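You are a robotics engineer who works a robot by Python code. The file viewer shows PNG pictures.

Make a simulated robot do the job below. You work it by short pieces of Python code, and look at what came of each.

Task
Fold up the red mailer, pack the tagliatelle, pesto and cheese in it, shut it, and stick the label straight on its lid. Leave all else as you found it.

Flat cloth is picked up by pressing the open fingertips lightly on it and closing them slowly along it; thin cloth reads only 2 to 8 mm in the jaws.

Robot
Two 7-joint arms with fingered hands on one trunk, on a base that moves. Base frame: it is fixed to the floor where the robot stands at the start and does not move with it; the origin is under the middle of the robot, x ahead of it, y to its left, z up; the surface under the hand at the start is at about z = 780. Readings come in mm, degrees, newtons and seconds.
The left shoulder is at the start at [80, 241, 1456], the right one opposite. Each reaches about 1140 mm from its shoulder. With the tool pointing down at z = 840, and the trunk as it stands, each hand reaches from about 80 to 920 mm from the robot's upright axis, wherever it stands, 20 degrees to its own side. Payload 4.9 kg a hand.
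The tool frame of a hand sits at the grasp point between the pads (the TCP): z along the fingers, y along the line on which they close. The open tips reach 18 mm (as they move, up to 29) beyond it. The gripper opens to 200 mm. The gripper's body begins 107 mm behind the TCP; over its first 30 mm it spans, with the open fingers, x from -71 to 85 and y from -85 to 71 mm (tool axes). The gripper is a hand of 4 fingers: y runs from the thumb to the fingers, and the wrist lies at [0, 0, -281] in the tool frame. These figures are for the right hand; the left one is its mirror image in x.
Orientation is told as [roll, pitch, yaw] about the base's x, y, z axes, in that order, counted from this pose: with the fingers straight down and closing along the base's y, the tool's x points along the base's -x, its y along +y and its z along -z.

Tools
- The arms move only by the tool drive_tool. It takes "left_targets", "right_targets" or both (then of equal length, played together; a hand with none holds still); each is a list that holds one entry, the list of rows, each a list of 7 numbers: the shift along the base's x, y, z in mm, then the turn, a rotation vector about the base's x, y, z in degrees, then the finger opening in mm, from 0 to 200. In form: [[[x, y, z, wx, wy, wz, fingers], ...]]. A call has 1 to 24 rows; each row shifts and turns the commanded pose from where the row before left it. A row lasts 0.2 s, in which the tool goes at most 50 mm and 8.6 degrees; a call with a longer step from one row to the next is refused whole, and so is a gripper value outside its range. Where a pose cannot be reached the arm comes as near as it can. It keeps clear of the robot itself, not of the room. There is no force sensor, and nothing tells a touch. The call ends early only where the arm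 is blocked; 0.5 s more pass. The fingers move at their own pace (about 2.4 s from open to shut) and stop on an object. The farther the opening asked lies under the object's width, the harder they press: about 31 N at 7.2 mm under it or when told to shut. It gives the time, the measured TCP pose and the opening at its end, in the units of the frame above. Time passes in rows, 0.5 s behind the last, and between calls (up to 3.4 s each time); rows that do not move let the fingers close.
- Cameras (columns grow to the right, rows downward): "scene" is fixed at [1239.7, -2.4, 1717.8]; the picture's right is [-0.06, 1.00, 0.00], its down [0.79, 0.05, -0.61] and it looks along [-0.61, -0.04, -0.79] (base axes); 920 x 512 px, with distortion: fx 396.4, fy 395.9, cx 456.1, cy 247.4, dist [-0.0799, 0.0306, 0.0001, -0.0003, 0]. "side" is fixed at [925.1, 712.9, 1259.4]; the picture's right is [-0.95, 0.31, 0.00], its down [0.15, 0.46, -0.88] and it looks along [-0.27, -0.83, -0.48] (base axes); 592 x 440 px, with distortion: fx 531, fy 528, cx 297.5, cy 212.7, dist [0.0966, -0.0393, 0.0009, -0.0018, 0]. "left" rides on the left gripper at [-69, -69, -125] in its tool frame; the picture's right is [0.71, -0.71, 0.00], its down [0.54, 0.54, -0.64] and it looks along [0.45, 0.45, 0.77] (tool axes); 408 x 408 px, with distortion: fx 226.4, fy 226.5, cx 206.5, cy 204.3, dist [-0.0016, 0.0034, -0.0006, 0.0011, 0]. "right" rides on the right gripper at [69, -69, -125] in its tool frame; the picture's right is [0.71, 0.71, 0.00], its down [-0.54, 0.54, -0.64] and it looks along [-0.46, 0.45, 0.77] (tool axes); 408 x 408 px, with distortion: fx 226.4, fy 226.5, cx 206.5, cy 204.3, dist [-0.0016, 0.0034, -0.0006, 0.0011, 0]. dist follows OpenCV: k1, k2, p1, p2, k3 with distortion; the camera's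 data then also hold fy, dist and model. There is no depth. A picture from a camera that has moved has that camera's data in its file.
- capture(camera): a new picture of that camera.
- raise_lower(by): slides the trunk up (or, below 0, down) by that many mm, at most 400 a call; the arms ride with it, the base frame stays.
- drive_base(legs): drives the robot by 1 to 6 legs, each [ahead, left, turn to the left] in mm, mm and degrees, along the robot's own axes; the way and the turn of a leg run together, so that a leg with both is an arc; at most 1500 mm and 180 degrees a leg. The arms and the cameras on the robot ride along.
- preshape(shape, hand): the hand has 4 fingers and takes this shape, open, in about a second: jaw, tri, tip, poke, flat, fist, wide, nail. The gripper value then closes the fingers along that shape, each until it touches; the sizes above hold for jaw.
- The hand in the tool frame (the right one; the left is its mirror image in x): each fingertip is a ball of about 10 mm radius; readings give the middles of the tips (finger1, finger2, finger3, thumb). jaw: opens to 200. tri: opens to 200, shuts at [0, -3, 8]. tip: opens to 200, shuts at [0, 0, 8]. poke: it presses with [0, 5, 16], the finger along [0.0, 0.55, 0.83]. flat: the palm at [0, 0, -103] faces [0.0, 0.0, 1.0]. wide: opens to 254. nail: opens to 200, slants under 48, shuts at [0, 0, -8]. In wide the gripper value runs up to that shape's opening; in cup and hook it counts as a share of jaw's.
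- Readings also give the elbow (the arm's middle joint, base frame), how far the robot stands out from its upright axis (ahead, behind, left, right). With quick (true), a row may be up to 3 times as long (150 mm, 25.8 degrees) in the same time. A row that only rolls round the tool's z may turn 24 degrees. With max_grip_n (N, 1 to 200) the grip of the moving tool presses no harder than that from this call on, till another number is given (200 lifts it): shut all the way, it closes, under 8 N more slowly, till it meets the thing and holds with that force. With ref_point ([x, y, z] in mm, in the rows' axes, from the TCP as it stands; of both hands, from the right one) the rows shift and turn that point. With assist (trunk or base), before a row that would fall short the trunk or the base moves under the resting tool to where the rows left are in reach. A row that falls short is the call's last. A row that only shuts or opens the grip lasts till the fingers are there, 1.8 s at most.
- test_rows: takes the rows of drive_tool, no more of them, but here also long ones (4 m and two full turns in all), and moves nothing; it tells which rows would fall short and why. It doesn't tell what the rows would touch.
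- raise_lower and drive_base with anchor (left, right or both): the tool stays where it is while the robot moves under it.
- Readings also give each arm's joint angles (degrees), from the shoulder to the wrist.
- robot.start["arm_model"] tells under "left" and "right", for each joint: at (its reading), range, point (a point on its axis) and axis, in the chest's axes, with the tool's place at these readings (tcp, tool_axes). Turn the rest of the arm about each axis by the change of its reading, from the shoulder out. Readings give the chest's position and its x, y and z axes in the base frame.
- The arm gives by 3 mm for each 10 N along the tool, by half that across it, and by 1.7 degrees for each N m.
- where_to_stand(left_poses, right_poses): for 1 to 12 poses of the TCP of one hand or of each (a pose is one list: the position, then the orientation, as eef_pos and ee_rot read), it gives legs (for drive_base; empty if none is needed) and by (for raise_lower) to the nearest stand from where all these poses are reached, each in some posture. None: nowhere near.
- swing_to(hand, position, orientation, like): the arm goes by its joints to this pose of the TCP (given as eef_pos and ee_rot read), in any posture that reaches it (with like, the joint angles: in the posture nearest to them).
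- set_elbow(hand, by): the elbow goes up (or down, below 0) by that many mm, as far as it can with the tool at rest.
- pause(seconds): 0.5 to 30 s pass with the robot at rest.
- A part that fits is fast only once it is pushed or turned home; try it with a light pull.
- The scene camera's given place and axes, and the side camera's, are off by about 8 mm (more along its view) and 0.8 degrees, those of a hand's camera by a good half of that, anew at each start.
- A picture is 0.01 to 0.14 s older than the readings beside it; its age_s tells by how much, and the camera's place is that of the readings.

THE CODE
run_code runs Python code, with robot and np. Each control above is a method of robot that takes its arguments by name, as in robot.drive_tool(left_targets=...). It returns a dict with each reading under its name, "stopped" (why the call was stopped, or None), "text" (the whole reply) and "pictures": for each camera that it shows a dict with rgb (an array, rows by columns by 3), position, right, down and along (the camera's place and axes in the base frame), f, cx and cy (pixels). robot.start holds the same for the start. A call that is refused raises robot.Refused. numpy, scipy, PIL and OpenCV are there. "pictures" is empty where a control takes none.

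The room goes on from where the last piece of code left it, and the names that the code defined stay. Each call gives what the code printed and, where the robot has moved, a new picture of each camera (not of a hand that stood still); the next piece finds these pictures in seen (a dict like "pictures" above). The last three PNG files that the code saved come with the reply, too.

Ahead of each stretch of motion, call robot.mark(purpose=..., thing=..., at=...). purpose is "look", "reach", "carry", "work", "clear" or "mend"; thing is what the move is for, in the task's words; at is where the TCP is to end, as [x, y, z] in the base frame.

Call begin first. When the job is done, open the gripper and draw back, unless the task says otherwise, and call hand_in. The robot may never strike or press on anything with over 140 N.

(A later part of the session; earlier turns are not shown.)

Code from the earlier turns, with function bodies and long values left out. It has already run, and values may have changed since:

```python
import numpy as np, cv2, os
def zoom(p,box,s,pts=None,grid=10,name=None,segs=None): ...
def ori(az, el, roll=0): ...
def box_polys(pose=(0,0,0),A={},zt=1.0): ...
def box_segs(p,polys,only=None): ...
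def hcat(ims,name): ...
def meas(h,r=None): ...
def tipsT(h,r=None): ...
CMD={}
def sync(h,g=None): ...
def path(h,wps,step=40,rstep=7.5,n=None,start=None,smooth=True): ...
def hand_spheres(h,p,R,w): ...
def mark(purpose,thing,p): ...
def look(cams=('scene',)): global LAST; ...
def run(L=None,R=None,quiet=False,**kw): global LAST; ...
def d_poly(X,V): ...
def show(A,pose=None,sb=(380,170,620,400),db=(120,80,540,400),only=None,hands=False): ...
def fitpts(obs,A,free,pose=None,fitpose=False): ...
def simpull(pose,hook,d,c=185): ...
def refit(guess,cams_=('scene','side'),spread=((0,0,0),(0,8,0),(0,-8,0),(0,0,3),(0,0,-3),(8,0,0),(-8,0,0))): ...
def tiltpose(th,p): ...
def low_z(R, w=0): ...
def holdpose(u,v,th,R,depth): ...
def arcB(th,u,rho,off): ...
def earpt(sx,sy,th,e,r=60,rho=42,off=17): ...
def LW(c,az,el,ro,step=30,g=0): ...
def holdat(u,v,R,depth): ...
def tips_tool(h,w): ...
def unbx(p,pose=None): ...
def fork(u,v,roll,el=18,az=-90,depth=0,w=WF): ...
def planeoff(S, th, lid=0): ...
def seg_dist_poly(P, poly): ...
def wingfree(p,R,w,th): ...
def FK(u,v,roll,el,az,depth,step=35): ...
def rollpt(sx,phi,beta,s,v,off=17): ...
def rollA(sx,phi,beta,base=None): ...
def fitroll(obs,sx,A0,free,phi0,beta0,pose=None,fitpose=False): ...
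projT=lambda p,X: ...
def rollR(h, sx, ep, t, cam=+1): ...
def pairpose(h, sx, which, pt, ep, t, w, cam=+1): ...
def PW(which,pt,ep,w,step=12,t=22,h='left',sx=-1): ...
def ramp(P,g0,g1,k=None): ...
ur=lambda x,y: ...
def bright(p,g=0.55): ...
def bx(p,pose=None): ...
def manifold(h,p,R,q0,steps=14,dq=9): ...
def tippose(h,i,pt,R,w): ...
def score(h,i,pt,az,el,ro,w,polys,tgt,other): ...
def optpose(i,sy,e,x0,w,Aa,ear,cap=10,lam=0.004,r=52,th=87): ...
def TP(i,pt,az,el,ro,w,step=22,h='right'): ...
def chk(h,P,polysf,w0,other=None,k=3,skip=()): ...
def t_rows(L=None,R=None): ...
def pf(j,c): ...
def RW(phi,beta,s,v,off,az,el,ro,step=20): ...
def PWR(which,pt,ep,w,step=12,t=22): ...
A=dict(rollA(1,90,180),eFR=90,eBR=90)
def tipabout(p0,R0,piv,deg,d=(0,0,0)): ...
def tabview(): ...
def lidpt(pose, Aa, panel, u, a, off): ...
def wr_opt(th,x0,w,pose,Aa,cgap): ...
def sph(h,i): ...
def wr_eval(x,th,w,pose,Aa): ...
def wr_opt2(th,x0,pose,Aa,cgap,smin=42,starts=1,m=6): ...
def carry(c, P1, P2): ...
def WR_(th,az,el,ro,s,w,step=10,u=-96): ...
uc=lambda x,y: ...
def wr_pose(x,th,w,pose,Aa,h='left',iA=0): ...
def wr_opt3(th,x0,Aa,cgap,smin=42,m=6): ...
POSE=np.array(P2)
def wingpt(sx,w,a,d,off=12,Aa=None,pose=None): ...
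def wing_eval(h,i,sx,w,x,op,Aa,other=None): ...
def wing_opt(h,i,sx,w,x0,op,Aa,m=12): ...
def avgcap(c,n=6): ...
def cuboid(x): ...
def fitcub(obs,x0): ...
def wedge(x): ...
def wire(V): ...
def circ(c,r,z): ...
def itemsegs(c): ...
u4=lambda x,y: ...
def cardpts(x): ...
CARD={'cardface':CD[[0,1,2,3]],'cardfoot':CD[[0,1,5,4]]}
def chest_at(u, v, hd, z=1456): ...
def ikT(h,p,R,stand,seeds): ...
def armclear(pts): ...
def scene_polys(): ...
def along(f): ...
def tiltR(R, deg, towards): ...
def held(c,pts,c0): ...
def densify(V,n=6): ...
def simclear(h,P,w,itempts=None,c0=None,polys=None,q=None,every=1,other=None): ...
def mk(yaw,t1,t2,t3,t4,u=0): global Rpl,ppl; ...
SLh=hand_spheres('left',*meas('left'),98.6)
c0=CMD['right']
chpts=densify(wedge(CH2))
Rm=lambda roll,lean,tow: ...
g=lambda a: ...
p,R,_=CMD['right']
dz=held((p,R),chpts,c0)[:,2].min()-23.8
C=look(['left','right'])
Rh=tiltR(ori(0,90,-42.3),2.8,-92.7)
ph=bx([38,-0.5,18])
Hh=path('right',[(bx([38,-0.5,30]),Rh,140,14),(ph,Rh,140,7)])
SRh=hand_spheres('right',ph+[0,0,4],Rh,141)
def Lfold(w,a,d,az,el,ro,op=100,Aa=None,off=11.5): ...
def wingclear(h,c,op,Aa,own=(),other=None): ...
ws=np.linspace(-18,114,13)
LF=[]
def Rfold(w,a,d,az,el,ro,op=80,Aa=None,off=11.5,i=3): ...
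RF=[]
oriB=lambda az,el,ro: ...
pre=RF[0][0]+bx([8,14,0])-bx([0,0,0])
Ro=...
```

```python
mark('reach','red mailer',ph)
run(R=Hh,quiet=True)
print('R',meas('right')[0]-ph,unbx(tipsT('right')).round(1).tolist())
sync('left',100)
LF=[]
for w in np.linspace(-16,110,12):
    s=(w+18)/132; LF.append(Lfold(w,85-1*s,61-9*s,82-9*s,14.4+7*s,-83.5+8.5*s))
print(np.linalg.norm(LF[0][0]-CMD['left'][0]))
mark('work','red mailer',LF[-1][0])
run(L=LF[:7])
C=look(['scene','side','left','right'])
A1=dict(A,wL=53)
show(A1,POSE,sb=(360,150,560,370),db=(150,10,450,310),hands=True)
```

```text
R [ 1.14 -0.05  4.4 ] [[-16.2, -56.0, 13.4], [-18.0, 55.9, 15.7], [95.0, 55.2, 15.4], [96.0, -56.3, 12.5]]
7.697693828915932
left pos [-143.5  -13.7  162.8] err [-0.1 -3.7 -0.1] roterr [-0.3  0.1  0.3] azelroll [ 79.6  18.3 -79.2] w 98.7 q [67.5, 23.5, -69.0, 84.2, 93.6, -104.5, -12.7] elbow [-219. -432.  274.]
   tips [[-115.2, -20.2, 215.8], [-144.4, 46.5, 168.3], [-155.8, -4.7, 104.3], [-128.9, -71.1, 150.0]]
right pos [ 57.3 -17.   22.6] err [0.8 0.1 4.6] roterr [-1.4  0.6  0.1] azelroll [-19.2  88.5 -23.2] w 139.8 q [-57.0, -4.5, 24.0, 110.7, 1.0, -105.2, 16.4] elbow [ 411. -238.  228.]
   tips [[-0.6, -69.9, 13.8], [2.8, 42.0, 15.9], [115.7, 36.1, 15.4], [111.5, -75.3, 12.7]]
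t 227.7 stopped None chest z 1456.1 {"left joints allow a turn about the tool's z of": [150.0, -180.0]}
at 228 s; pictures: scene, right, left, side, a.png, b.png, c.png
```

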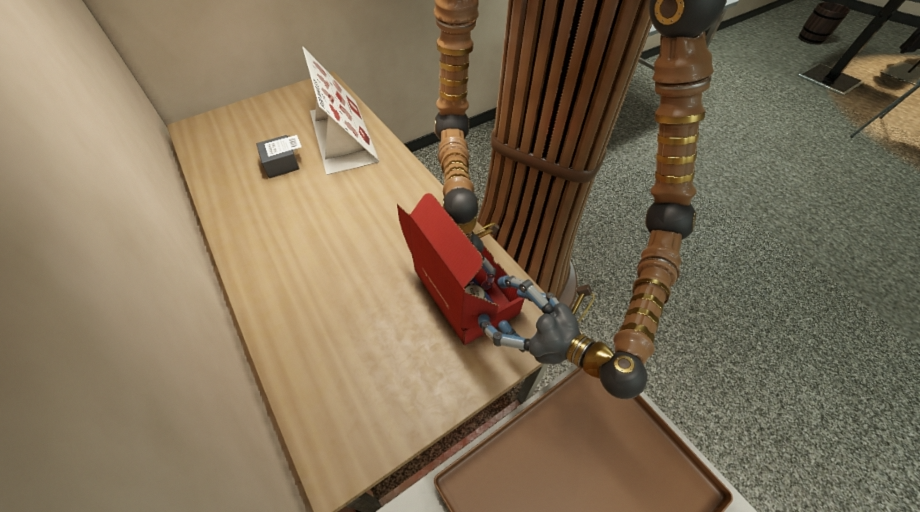

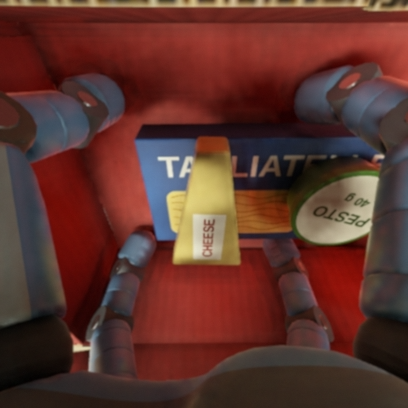

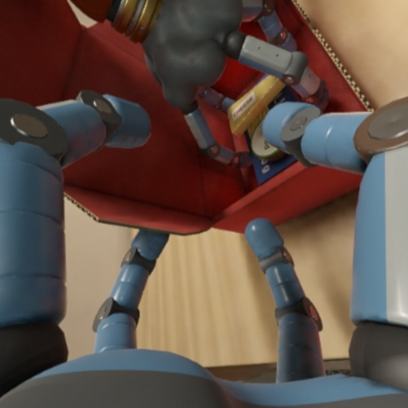

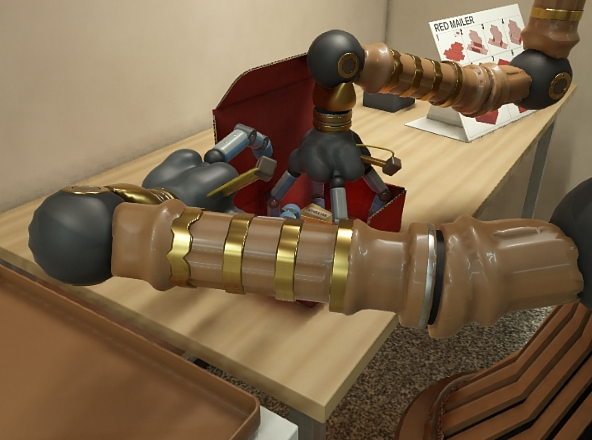

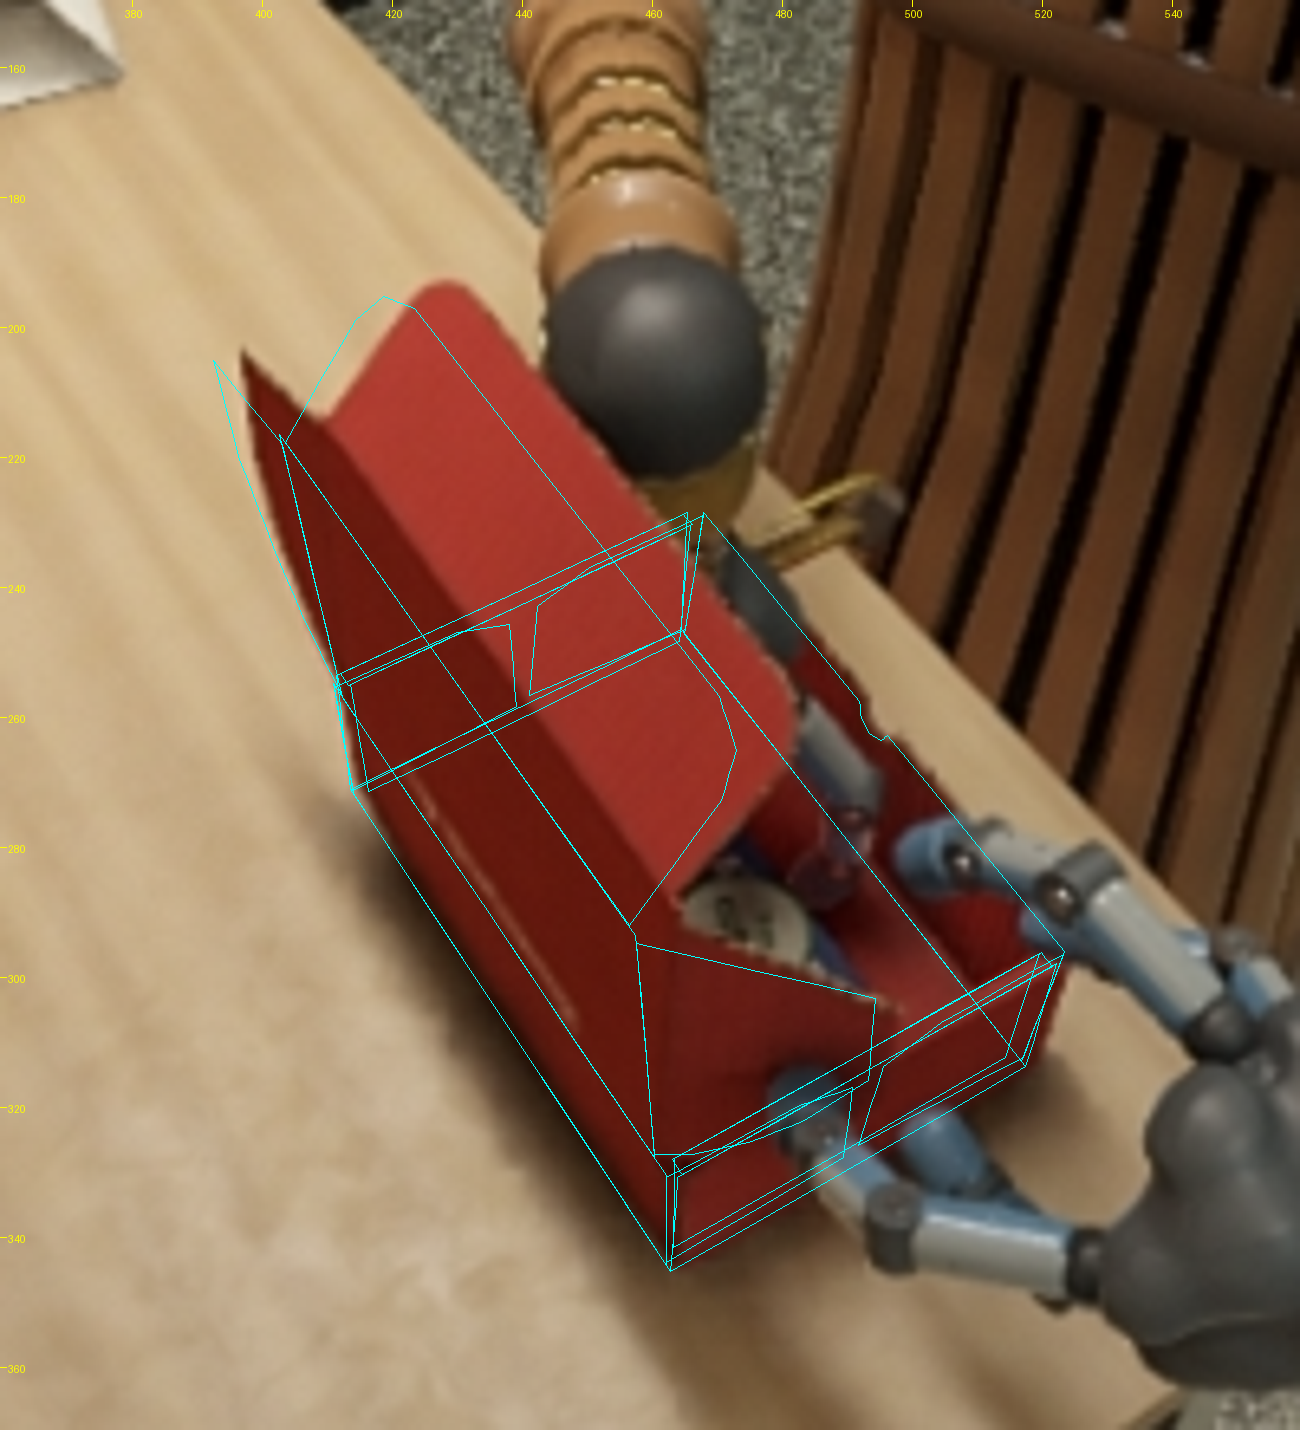

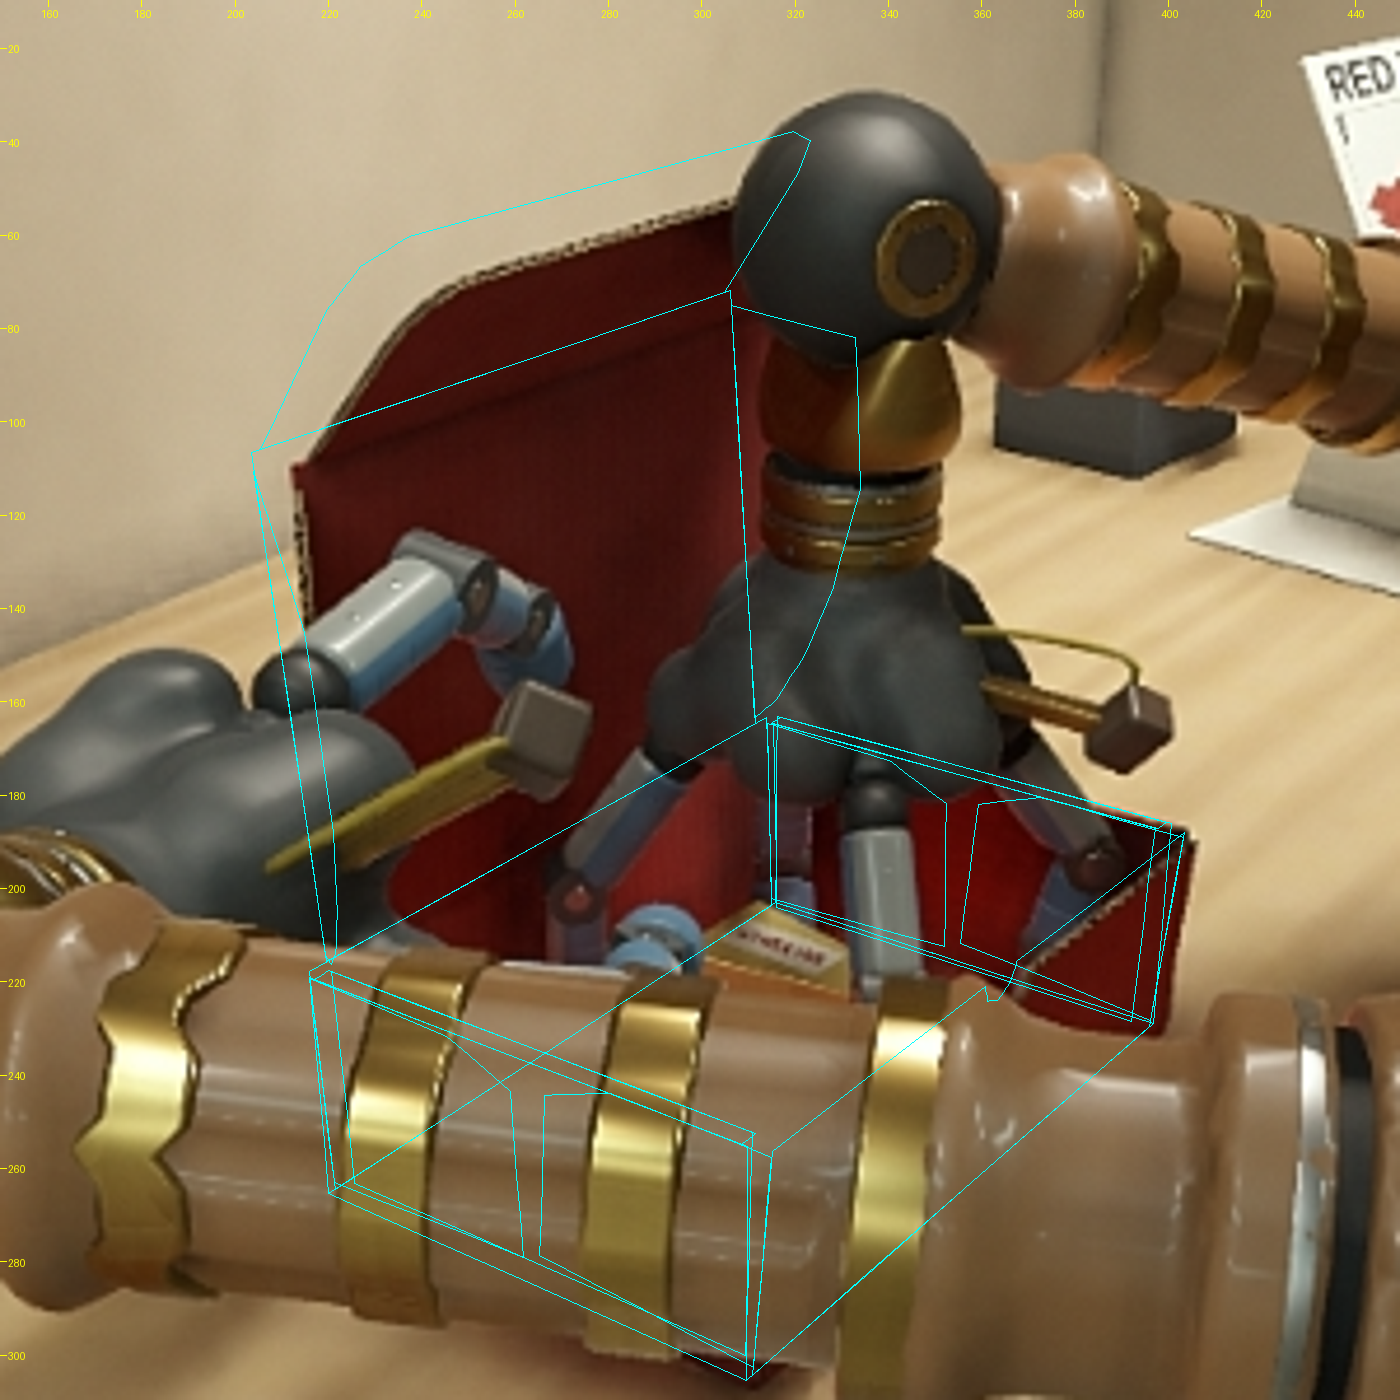

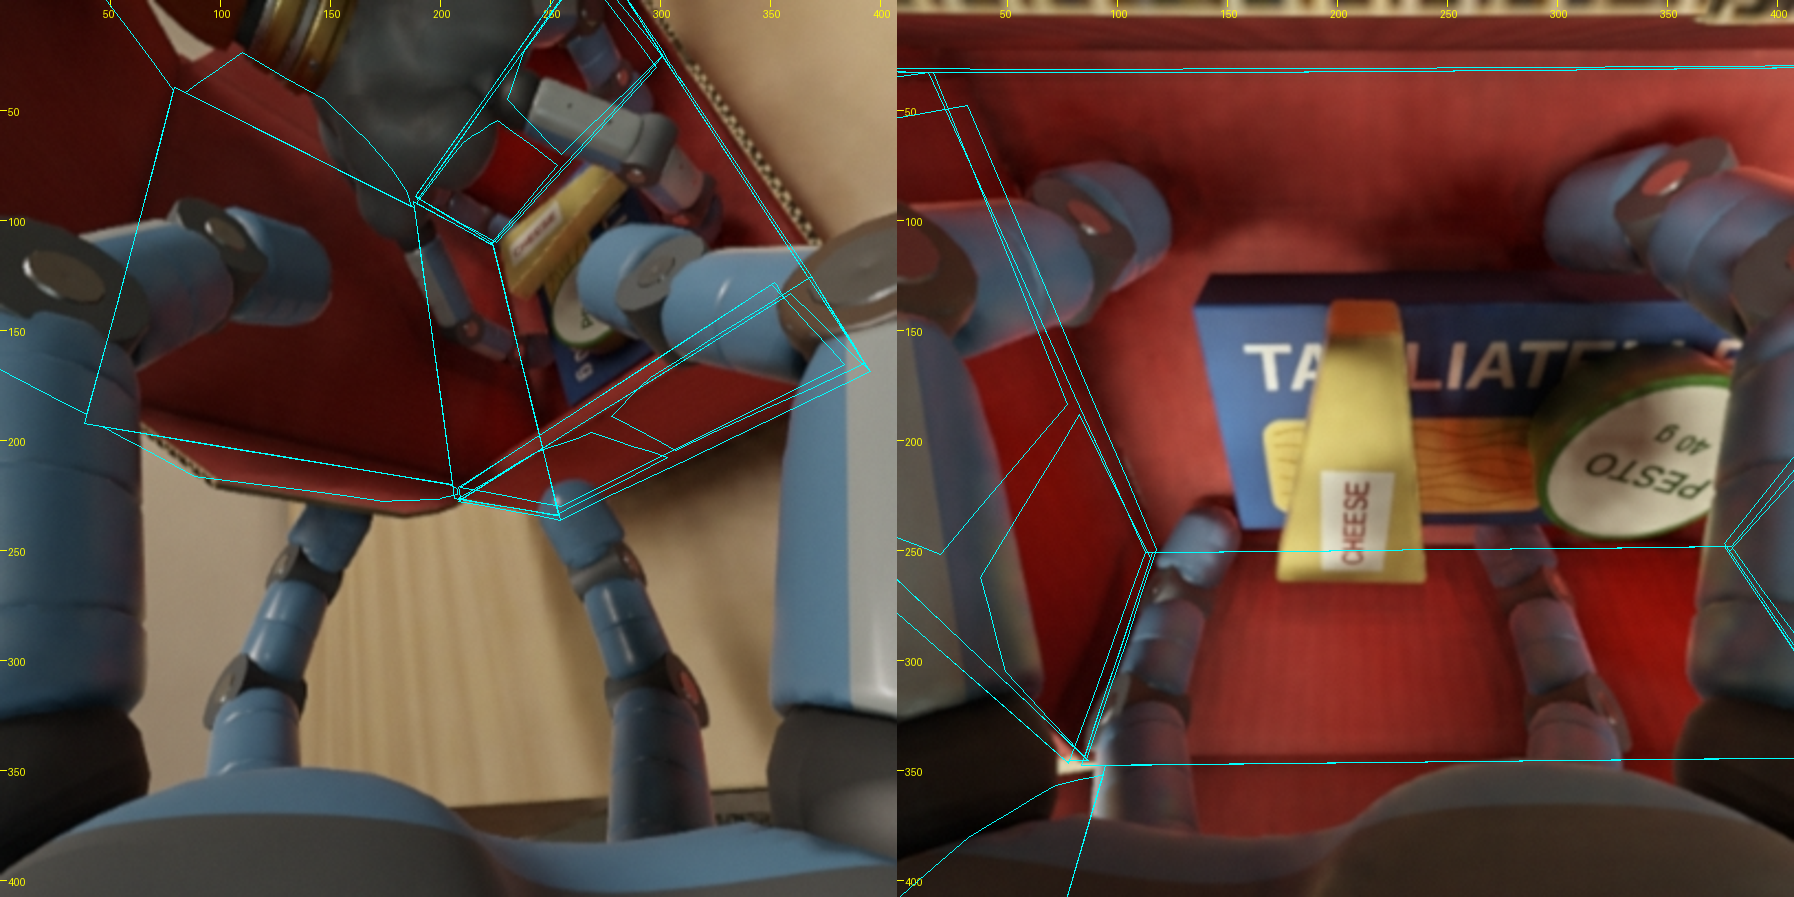

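```python
obs=[('scene','wR',(196,305),np.array([397,203.3])),('scene','wL',(-196,305),np.array([499.5,305.5])),('side','lid',(-121,337.5),np.array([212.5,109.5])),('left','wL',(-196,305),np.array([97,220])),('left','wL',(-196,245),np.array([184,234]))]
A1,_=fitpts(obs,dict(A,wL=53),['lid','wL'])
sync('left',100)
LF=[]
for k,w in enumerate(np.linspace(64,110,5)):
    s=(w+18)/132; LF.append(Lfold(w,84-1*s,61-9*s,82-9*s,14.4+7*s,-83.5+8.5*s,Aa=dict(A,lid=A1['lid']*(1-k/4)+1*k/4)))
print(np.linalg.norm(LF[0][0]-CMD['left'][0]),[unbx(tips_tool('left',100)@c[1].T+c[0])[[1,2]].round().tolist() for c in LF])
print([wingclear('left',c,100,dict(A,wL=110))[:4] for c in LF[-2:]])
```

```text
{'lid': 3.6, 'wL': 47.4} [] [ 0.2 -0.2 -0.6 -0.9 -0.4 -1.   3.5  0.2 -1.2  0.1]
15.484385612670806 [[[-156.0, 42.0, 167.0], [-167.0, -9.0, 99.0]], [[-146.0, 38.0, 167.0], [-157.0, -12.0, 99.0]], [[-135.0, 35.0, 167.0], [-147.0, -14.0, 100.0]], [[-125.0, 35.0, 168.0], [-137.0, -14.0, 100.0]], [[-114.0, 37.0, 168.0], [-127.0, -11.0, 100.0]]]
[[('bL2', 5), ('L2', 5), ('iL2', 8), ('wL1', 12)], [('wL1', 1), ('bL2', 3), ('L2', 3), ('iL2', 4)]]
at 228 s; pictures: none, as the robot has not moved
```

```python
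LF=[]
for k,w in enumerate(np.linspace(62,110,5)):
    s=(w+18)/132; LF.append(Lfold(w,87-1*s,61-9*s,82-9*s,14.4+7*s,-83.5+8.5*s,Aa=dict(A,lid=A1['lid']*(1-k/4)+1*k/4)))
run(L=LF)
print(unbx(tipsT('left')).round(1))
C=look(['scene','side','left','right'])
A1=dict(A,wL=106,lid=1)
show(A1,POSE,sb=(380,170,560,370),db=(150,10,450,310),hands=True)
```

```text
left pos [-90.  -27.8 159.5] err [ 2.1  3.8 -0.5] roterr [ 0.  -0.3 -0.3] azelroll [ 76.3  20.9 -75.3] w 98.0 q [84.1, 18.5, -85.1, 95.4, 88.4, -100.5, -11.7] elbow [-173. -469.  255.]
   tips [[-58.4, -36.1, 210.4], [-89.7, 28.0, 172.0], [-106.0, -16.2, 102.3], [-74.3, -83.9, 142.8]]
right pos [ 57.5 -17.4  22.5] err [ 1.  -0.3  4.5] roterr [-1.5  0.8  0.1] azelroll [-26.5  88.5 -15.9] w 139.9 q [-57.0, -4.5, 24.0, 110.6, 1.0, -105.2, 16.5] elbow [ 411. -238.  228.]
   tips [[-0.4, -70.3, 13.9], [3.0, 41.6, 15.8], [115.8, 35.6, 15.0], [111.1, -77.1, 12.1]]
t 229.2 stopped None chest z 1455.5 {"left joints allow a turn about the tool's z of": [160.0, -180.0]}
[[ -75.8  -24.9  210.4]
 [-110.    37.7  172. ]
 [-124.2   -7.2  102.3]
 [ -89.4  -73.4  142.8]]
at 229 s; pictures: scene, left, side, a.png, b.png, c.png
```

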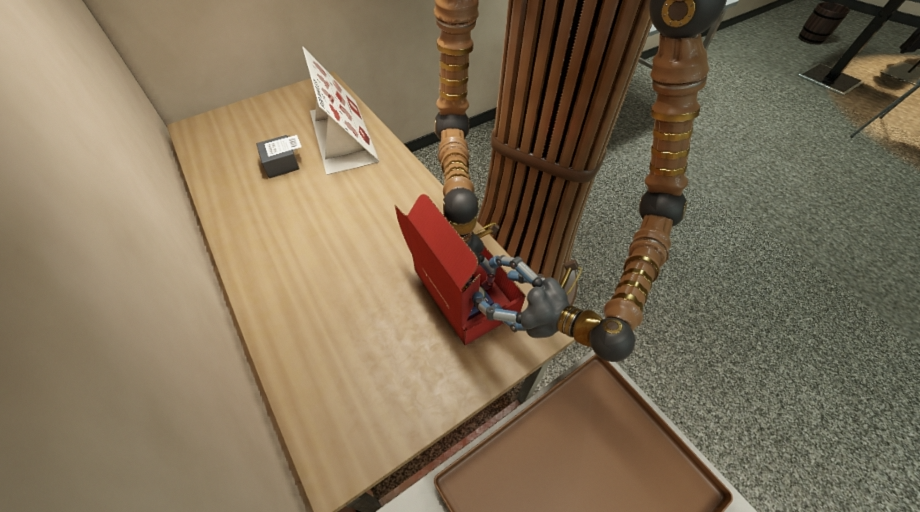

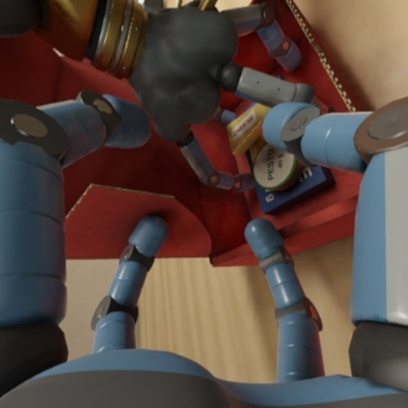

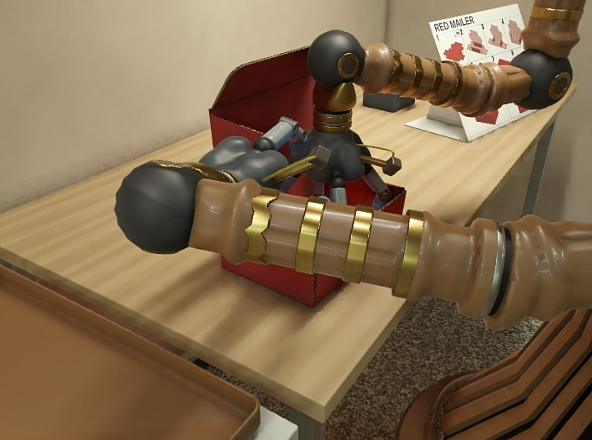

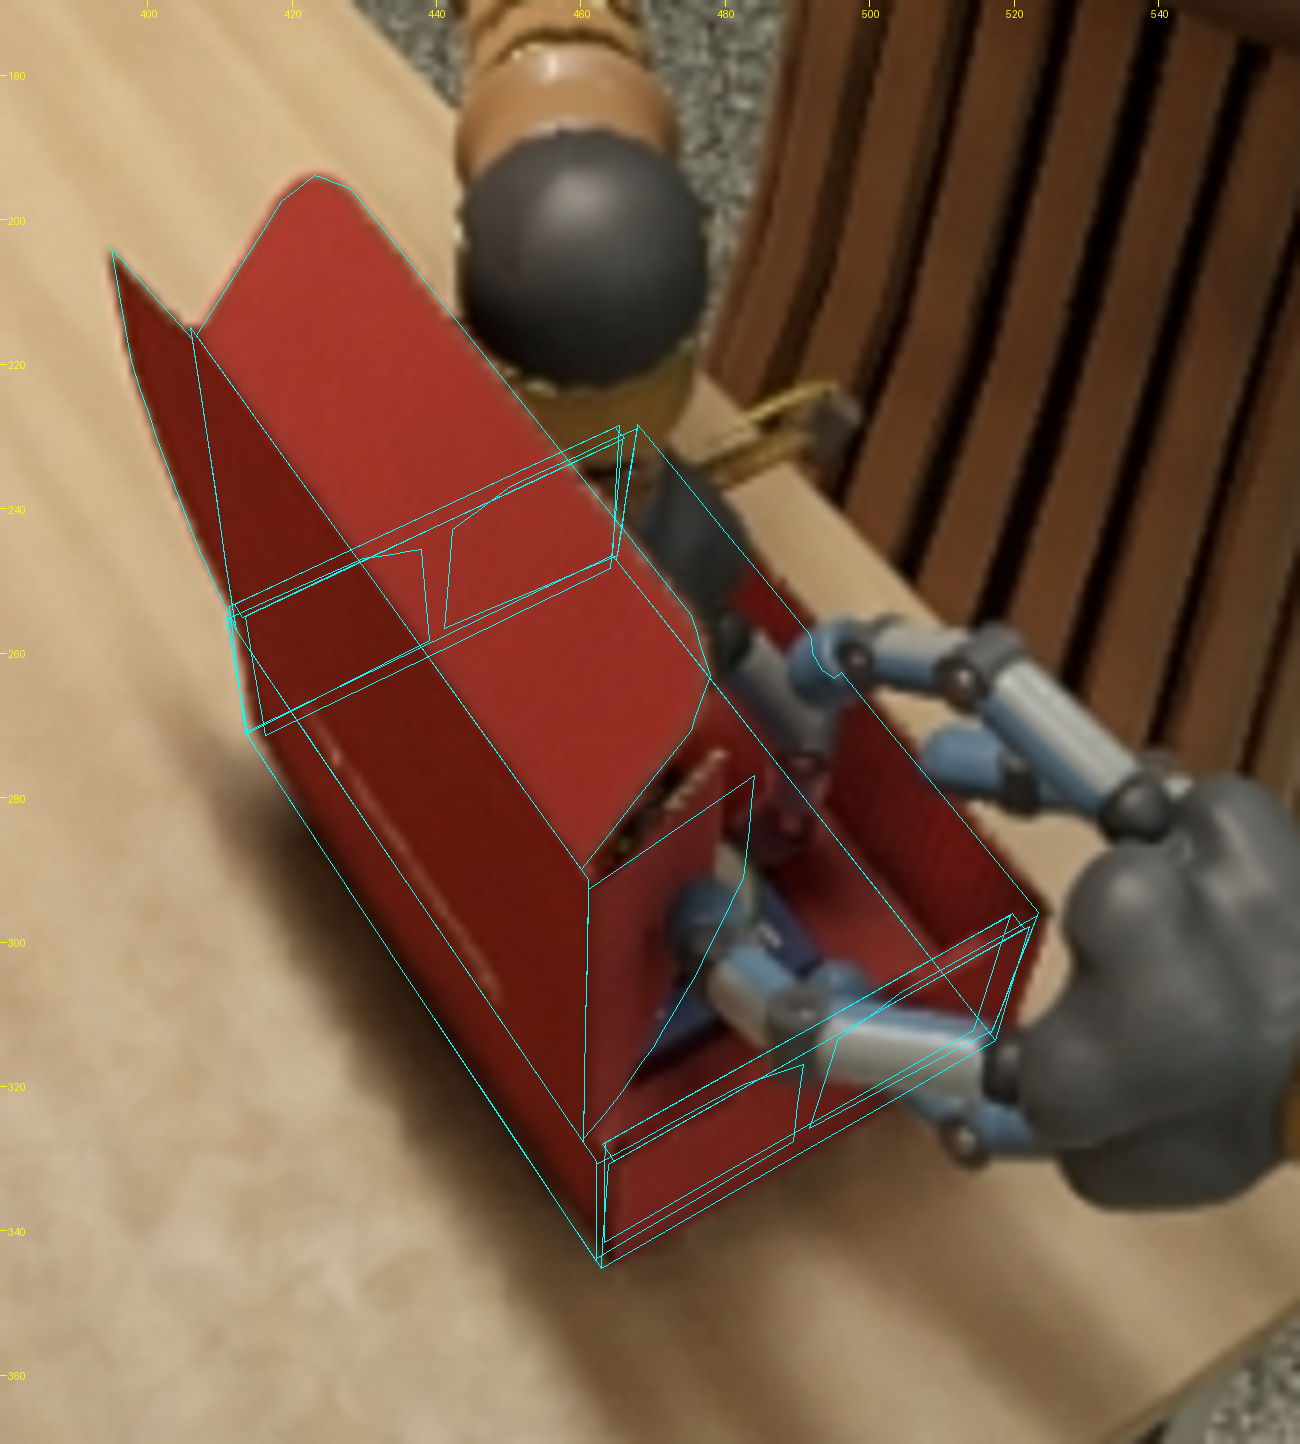

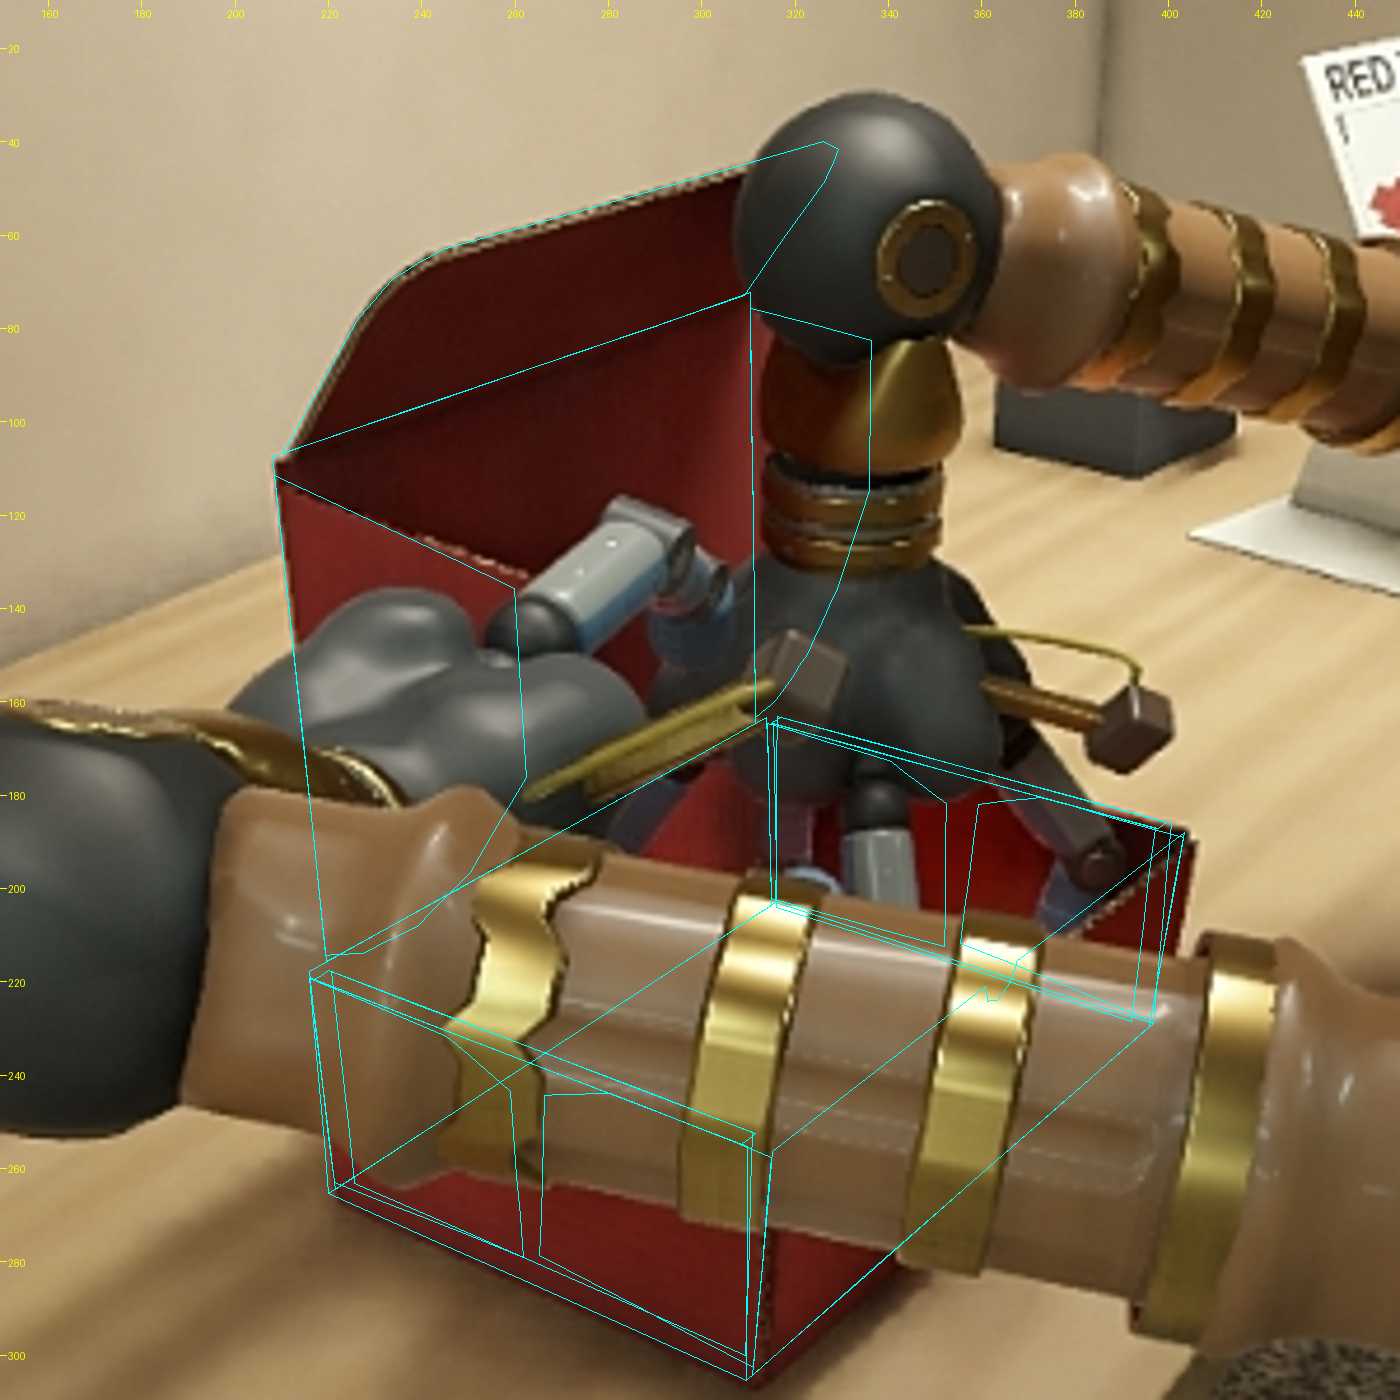

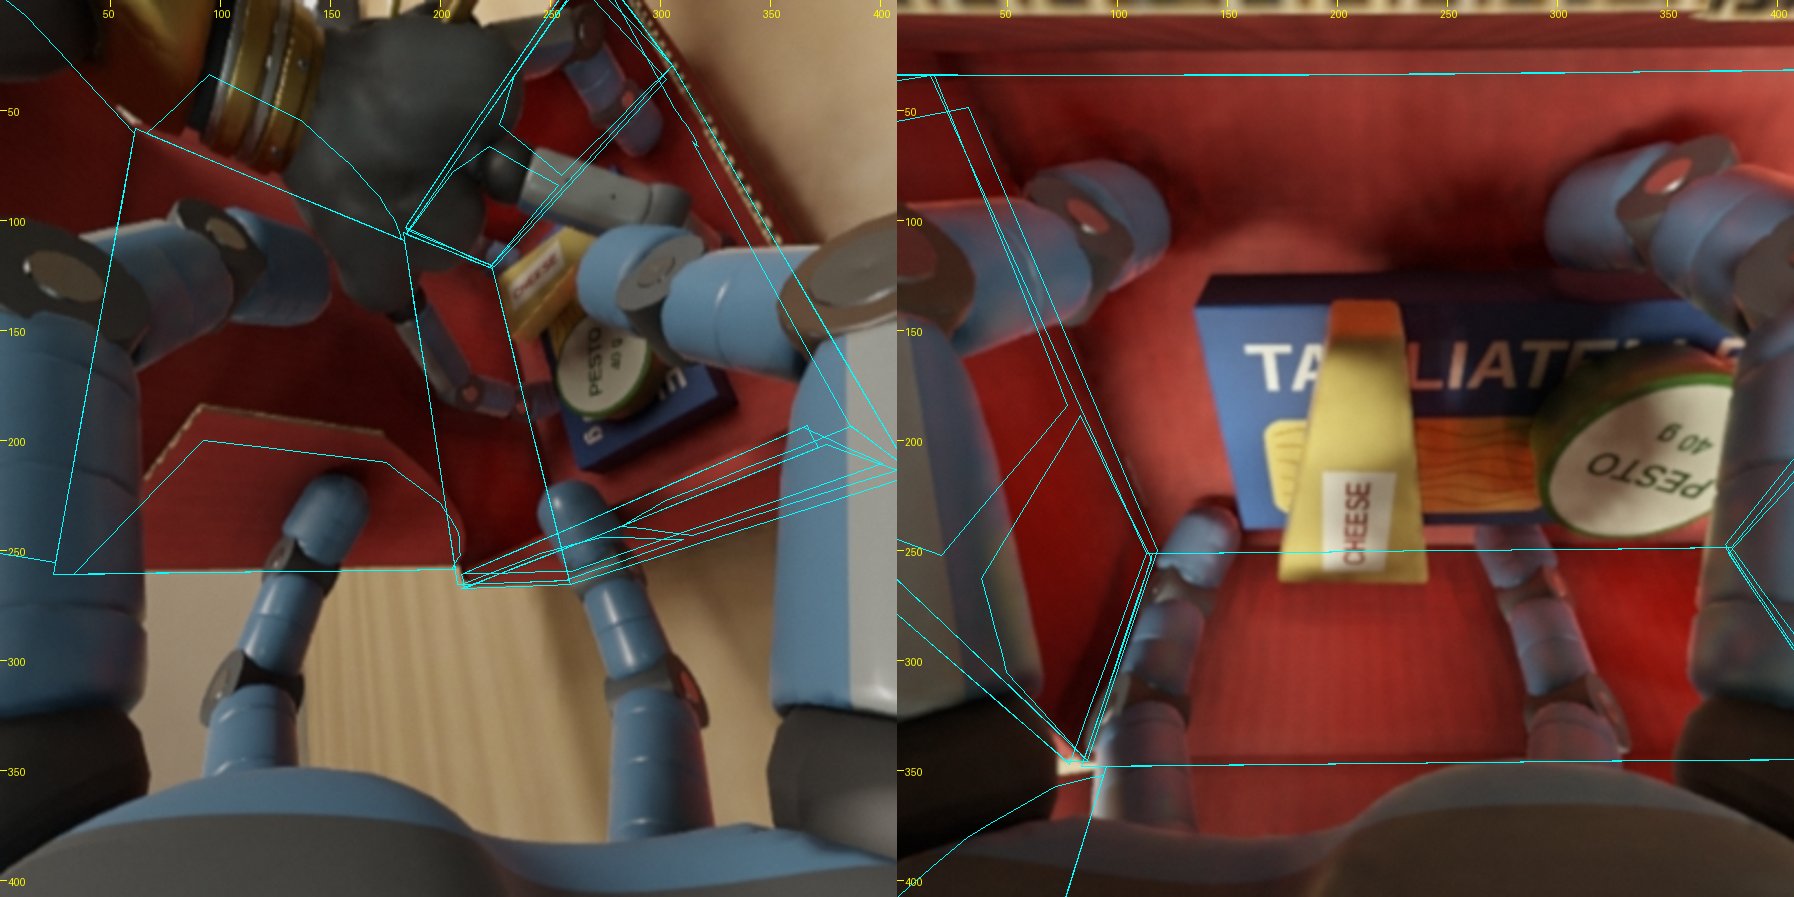

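```python
A=dict(A,wL=114,lid=1)
sync('left',100)
pL,RL,_=CMD['left']
dL=bx([-3,0,-13.3])-bx([0,0,0])
Lp=[(pL+dL*0.55,RL,100),(pL+dL,RL,100)]
SLh=hand_spheres('left',pL+dL*0.6,RL,100)
RF=[Rfold(w,74,66-10*w/97,-97-3*w/97,2-2*w/97,55) for w in np.linspace(0,97,10)]
pre=RF[0][0]+bx([2,14,0])-bx([0,0,0])
Ro=path('right',[(bx([37,-1,60]),tiltR(ori(0,90,-42.3),4,-90),130,36),(bx([42,-8,122]),tiltR(ori(0,90,-42.3),12,-62),96,40),(bx([80,-16,156]),oriB(-68,66,32),80,46),(bx([170,-22,176]),oriB(-82,44,42),80,46),(bx([244,5,186]),oriB(-88,20,48),80,46),(bx([240,100,187]),oriB(-94,6,54),80,46),(bx([222,158,187]),RF[0][1],80,40),(pre,RF[0][1],80,25)],start=(ph+[0,0,4],Rh,140))
simclear('right',Ro,140,other=SLh)
```

```text
0 [55, -17, 55] [('tuck', 9), ('iR', 13)] item  arm (7, 'tuck') [-58, -3, 24, 114, -2, -109, 16] 0 [401, -238, 227]
1 [57, -20, 94] [('bR', 14), ('iR', 14)] item  arm (42, 'tuck') [-58, -5, 23, 120, -3, -110, 17] 0 [413, -240, 227]
2 [61, -25, 124] [('iR', 21), ('bR', 21)] item  arm (73, 'tuck') [-59, -7, 22, 127, -4, -110, 19] 0 [431, -243, 228]
3 [70, -29, 140] [('bR', 24), ('iR', 24)] item  arm (82, 'tuck') [-58, -11, 23, 132, 1, -106, 23] 0 [463, -247, 230]
4 [86, -32, 150] [('tuck', 22), ('iR', 24)] item  arm (96, 'tuck') [-55, -17, 22, 136, 7, -100, 27] 0 [504, -255, 236]
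5 [104, -36, 159] [('iR', 26), ('bR', 26)] item  arm (115, 'tuck') [-52, -23, 22, 140, 12, -93, 28] 0 [550, -272, 249]
6 [129, -40, 166] [('tuck', 28), ('R', 32)] item  arm (144, 'tuck') [-47, -31, 23, 143, 20, -82, 24] 0 [603, -299, 272]
7 [159, -43, 171] [('tuck', 29), ('lid', 36)] item  arm (183, 'tuck') [-43, -39, 24, 144, 30, -71, 18] 0 [652, -332, 304]
8 [186, -45, 176] [('wR', 36), ('lid', 41)] item  arm (207, 'wR') [-41, -46, 27, 143, 43, -61, 9] 0 [690, -358, 338]
9 [212, -43, 179] [('wR', 32), ('lid', 52)] item  arm (226, 'wR') [-39, -51, 31, 140, 59, -52, -3] 0 [717, -376, 368]
10 [238, -37, 183] [('wR', 29), ('lid', 70)] item  arm (184, 'cardface') [-38, -55, 34, 136, 77, -49, -18] 0 [731, -389, 388]
11 [258, -28, 185] [('wR', 25), ('lid', 86)] item  arm (140, 'cardface') [-38, -55, 36, 130, 94, -49, -31] 0 [733, -392, 392]
12 [263, -14, 186] [('wR', 21), ('lid', 90)] item  arm (105, 'cardface') [-40, -54, 39, 124, 106, -51, -40] 0 [733, -375, 385]
13 [263, 28, 187] [('wR', 30), ('cardface', 71)] item  arm (68, 'cardface') [-48, -50, 45, 116, 118, -55, -45] 0 [731, -323, 367]
14 [263, 75, 187] [('wR', 45), ('cardface', 66)] item  arm (38, 'cardface') [-55, -46, 52, 106, 126, -61, -48] 0 [714, -273, 345]
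15 [256, 119, 187] [('wR', 31), ('lid', 91)] item  arm (26, 'cardface') [-63, -42, 60, 98, 128, -66, -48] 0 [696, -227, 329]
16 [242, 133, 187] [('wR', 18), ('lid', 81)] item  arm (31, 'cardface') [-67, -40, 63, 95, 129, -67, -48] 0 [682, -207, 321]
17 [217, 133, 187] [('wR', -3), ('lid', 56)] item  arm (46, 'cardface') [-69, -39, 62, 96, 129, -64, -47] 0 [675, -200, 317]
at 229 s; pictures: none, as the robot has not moved
```

```python
Ro=path('right',[(bx([37,-1,60]),tiltR(ori(0,90,-42.3),5.5,-90),130,36),(bx([42,-8,122]),tiltR(ori(0,90,-42.3),12,-62),96,40),(bx([80,-16,156]),oriB(-68,66,32),80,46),(bx([160,-18,176]),oriB(-80,46,40),80,46),(bx([226,10,186]),oriB(-87,22,48),80,46),(bx([228,100,187]),oriB(-93,8,54),80,46),(bx([214,158,187]),RF[0][1],80,40),(pre,RF[0][1],80,25)],start=(ph+[0,0,4],Rh,140))
simclear('right',Ro[:4],135,other=SLh)
simclear('right',Ro,84,other=SLh)
t_rows(R=Ro+RF[:5])
```

```text
0 [55, -17, 58] [('iR', 13), ('bR', 14)] item  arm (15, 'tuck') [-58, -4, 23, 114, -3, -108, 17] 0 [404, -239, 227]
1 [57, -21, 101] [('iR', 17), ('bR', 17)] item  arm (50, 'tuck') [-59, -5, 22, 122, -4, -110, 18] 0 [417, -241, 227]
2 [62, -26, 129] [('iR', 24), ('bR', 24)] item  arm (76, 'tuck') [-59, -8, 22, 128, -3, -109, 20] 0 [438, -243, 228]
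3 [75, -30, 143] [('tuck', 25), ('iR', 25)] item  arm (85, 'tuck') [-57, -13, 23, 133, 3, -104, 25] 0 [476, -249, 232]
0 [55, -17, 58] [('tuck', 16), ('F', 22)] item  arm (15, 'tuck') [-58, -4, 23, 114, -3, -108, 17] 0 [404, -239, 227]
1 [57, -21, 101] [('bR', 30), ('iR', 30)] item  arm (50, 'tuck') [-59, -5, 22, 122, -4, -110, 18] 0 [417, -241, 227]
2 [62, -26, 129] [('tuck', 30), ('lid', 39)] item  arm (76, 'tuck') [-59, -8, 22, 128, -3, -109, 20] 0 [438, -243, 228]
3 [75, -30, 143] [('tuck', 25), ('lid', 40)] item  arm (85, 'tuck') [-57, -13, 23, 133, 3, -104, 25] 0 [476, -249, 232]
4 [93, -34, 154] [('tuck', 23), ('iR', 39)] item  arm (103, 'tuck') [-54, -19, 22, 138, 9, -98, 28] 0 [522, -261, 241]
5 [116, -37, 163] [('tuck', 32), ('bR', 39)] item  arm (128, 'tuck') [-50, -27, 22, 142, 16, -88, 27] 0 [577, -285, 259]
6 [147, -39, 170] [('tuck', 35), ('wR', 44)] item  arm (167, 'tuck') [-45, -36, 24, 144, 25, -76, 21] 0 [633, -318, 290]
7 [176, -40, 176] [('wR', 46), ('tuck', 47)] item  arm (201, 'wR') [-42, -44, 26, 144, 38, -64, 12] 0 [678, -349, 326]
8 [200, -38, 180] [('wR', 42), ('lid', 62)] item  arm (217, 'wR') [-40, -49, 30, 141, 53, -54, 1] 0 [709, -368, 357]
9 [224, -31, 183] [('wR', 34), ('lid', 74)] item  arm (197, 'cardface') [-40, -53, 33, 137, 72, -48, -12] 0 [727, -378, 379]
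10 [241, -21, 185] [('wR', 29), ('lid', 83)] item  arm (153, 'cardface') [-40, -54, 36, 131, 90, -47, -27] 0 [732, -379, 385]
11 [247, 0, 186] [('wR', 15), ('lid', 82)] item  arm (113, 'cardface') [-43, -52, 40, 124, 104, -49, -37] 0 [732, -355, 377]
12 [250, 48, 187] [('wR', 21), ('cardface', 81)] item  arm (69, 'cardface') [-51, -48, 47, 114, 117, -54, -43] 0 [725, -303, 357]
13 [250, 95, 187] [('wR', 10), ('lid', 83)] item  arm (41, 'cardface') [-58, -44, 55, 104, 125, -61, -46] 0 [704, -254, 335]
14 [240, 133, 187] [('wR', 22), ('lid', 83)] item  arm (33, 'cardface') [-66, -39, 63, 96, 128, -67, -47] 0 [679, -211, 318]
15 [217, 133, 187] [('wR', 13), ('lid', 61)] item  arm (47, 'cardface') [-68, -38, 63, 96, 127, -65, -47] 0 [671, -204, 313]
21 rows: every row is in reach
at 229 s; pictures: scene, side
```

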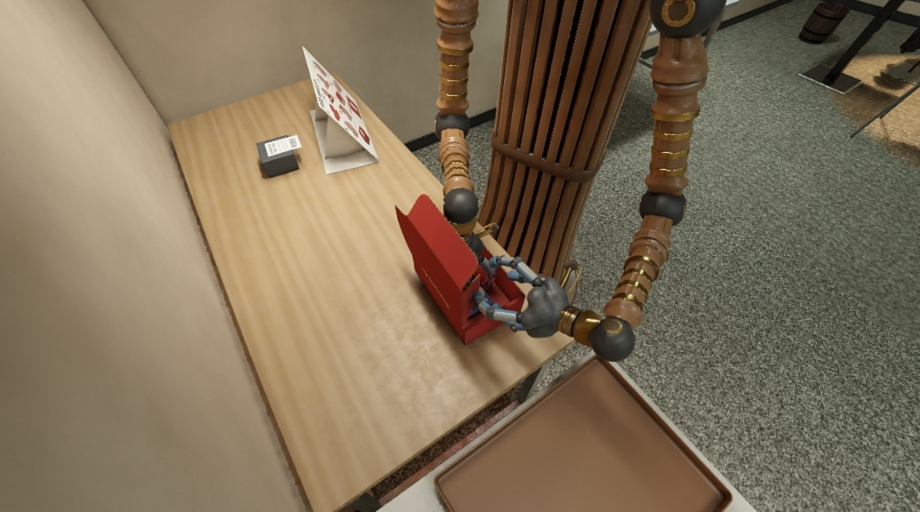

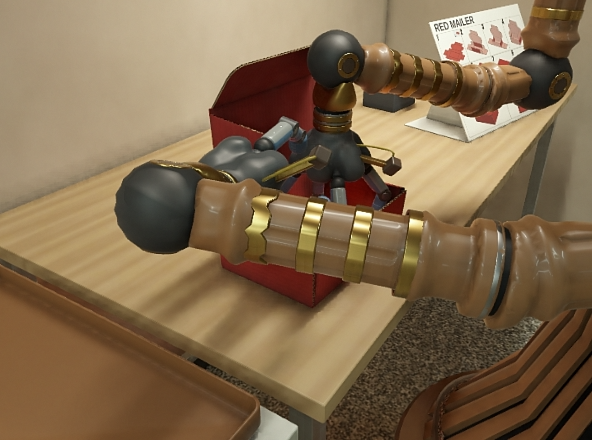

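```python
Ro=path('right',[(bx([37,-1,60]),tiltR(ori(0,90,-42.3),5.5,-90),130,36),(bx([42,-8,122]),tiltR(ori(0,90,-42.3),12,-62),96,40),(bx([80,-16,156]),oriB(-68,66,32),80,46),(bx([162,-18,176]),oriB(-80,46,40),80,46),(bx([231,10,186]),oriB(-87,22,48),80,46),(bx([232,100,187]),oriB(-93,8,54),80,46),(bx([214,158,187]),RF[0][1],80,40),(pre,RF[0][1],80,25)],start=(ph+[0,0,4],Rh,140))
mark('work','red mailer',Lp[-1][0])
run(L=Lp)
print(unbx(tipsT('left')).round(1))
C=look(['left'])
zoom(C['left'],(120,130,400,380),4,segs=box_segs(C['left'],box_polys(POSE,A)[0],None),grid=20,name='c.png')
```

```text
left pos [-96.2 -29.1 148.9] err [-3.3 -1.4  2.7] roterr [0.5 0.3 0.2] azelroll [ 75.9  21.  -74.7] w 97.8 q [83.9, 18.5, -84.9, 93.7, 88.0, -100.2, -13.8] elbow [-173. -469.  255.]
   tips [[-64.4, -37.8, 199.5], [-97.5, 30.6, 160.5], [-111.6, -17.7, 98.6], [-80.4, -85.0, 131.6]]
right pos [ 57.5 -17.5  22.4] err [ 1.1 -0.5  4.4] roterr [-1.6  0.6  0.1] azelroll [-19.8  88.7 -22.6] w 139.8 q [-57.0, -4.4, 24.0, 110.5, 0.9, -105.3, 16.5] elbow [ 411. -238.  228.]
   tips [[-1.6, -71.7, 14.8], [3.0, 41.5, 15.4], [115.9, 35.5, 15.1], [111.2, -77.2, 12.3]]
t 230.1 stopped None chest z 1455.5 {"left joints allow a turn about the tool's z of": [150.0, -180.0]}
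[[ -81.7  -26.8  199.5]
 [-118.    40.   160.5]
 [-129.8   -9.    98.6]
 [ -95.5  -74.8  131.6]]
at 230 s; pictures: scene, left, side, c.png
```

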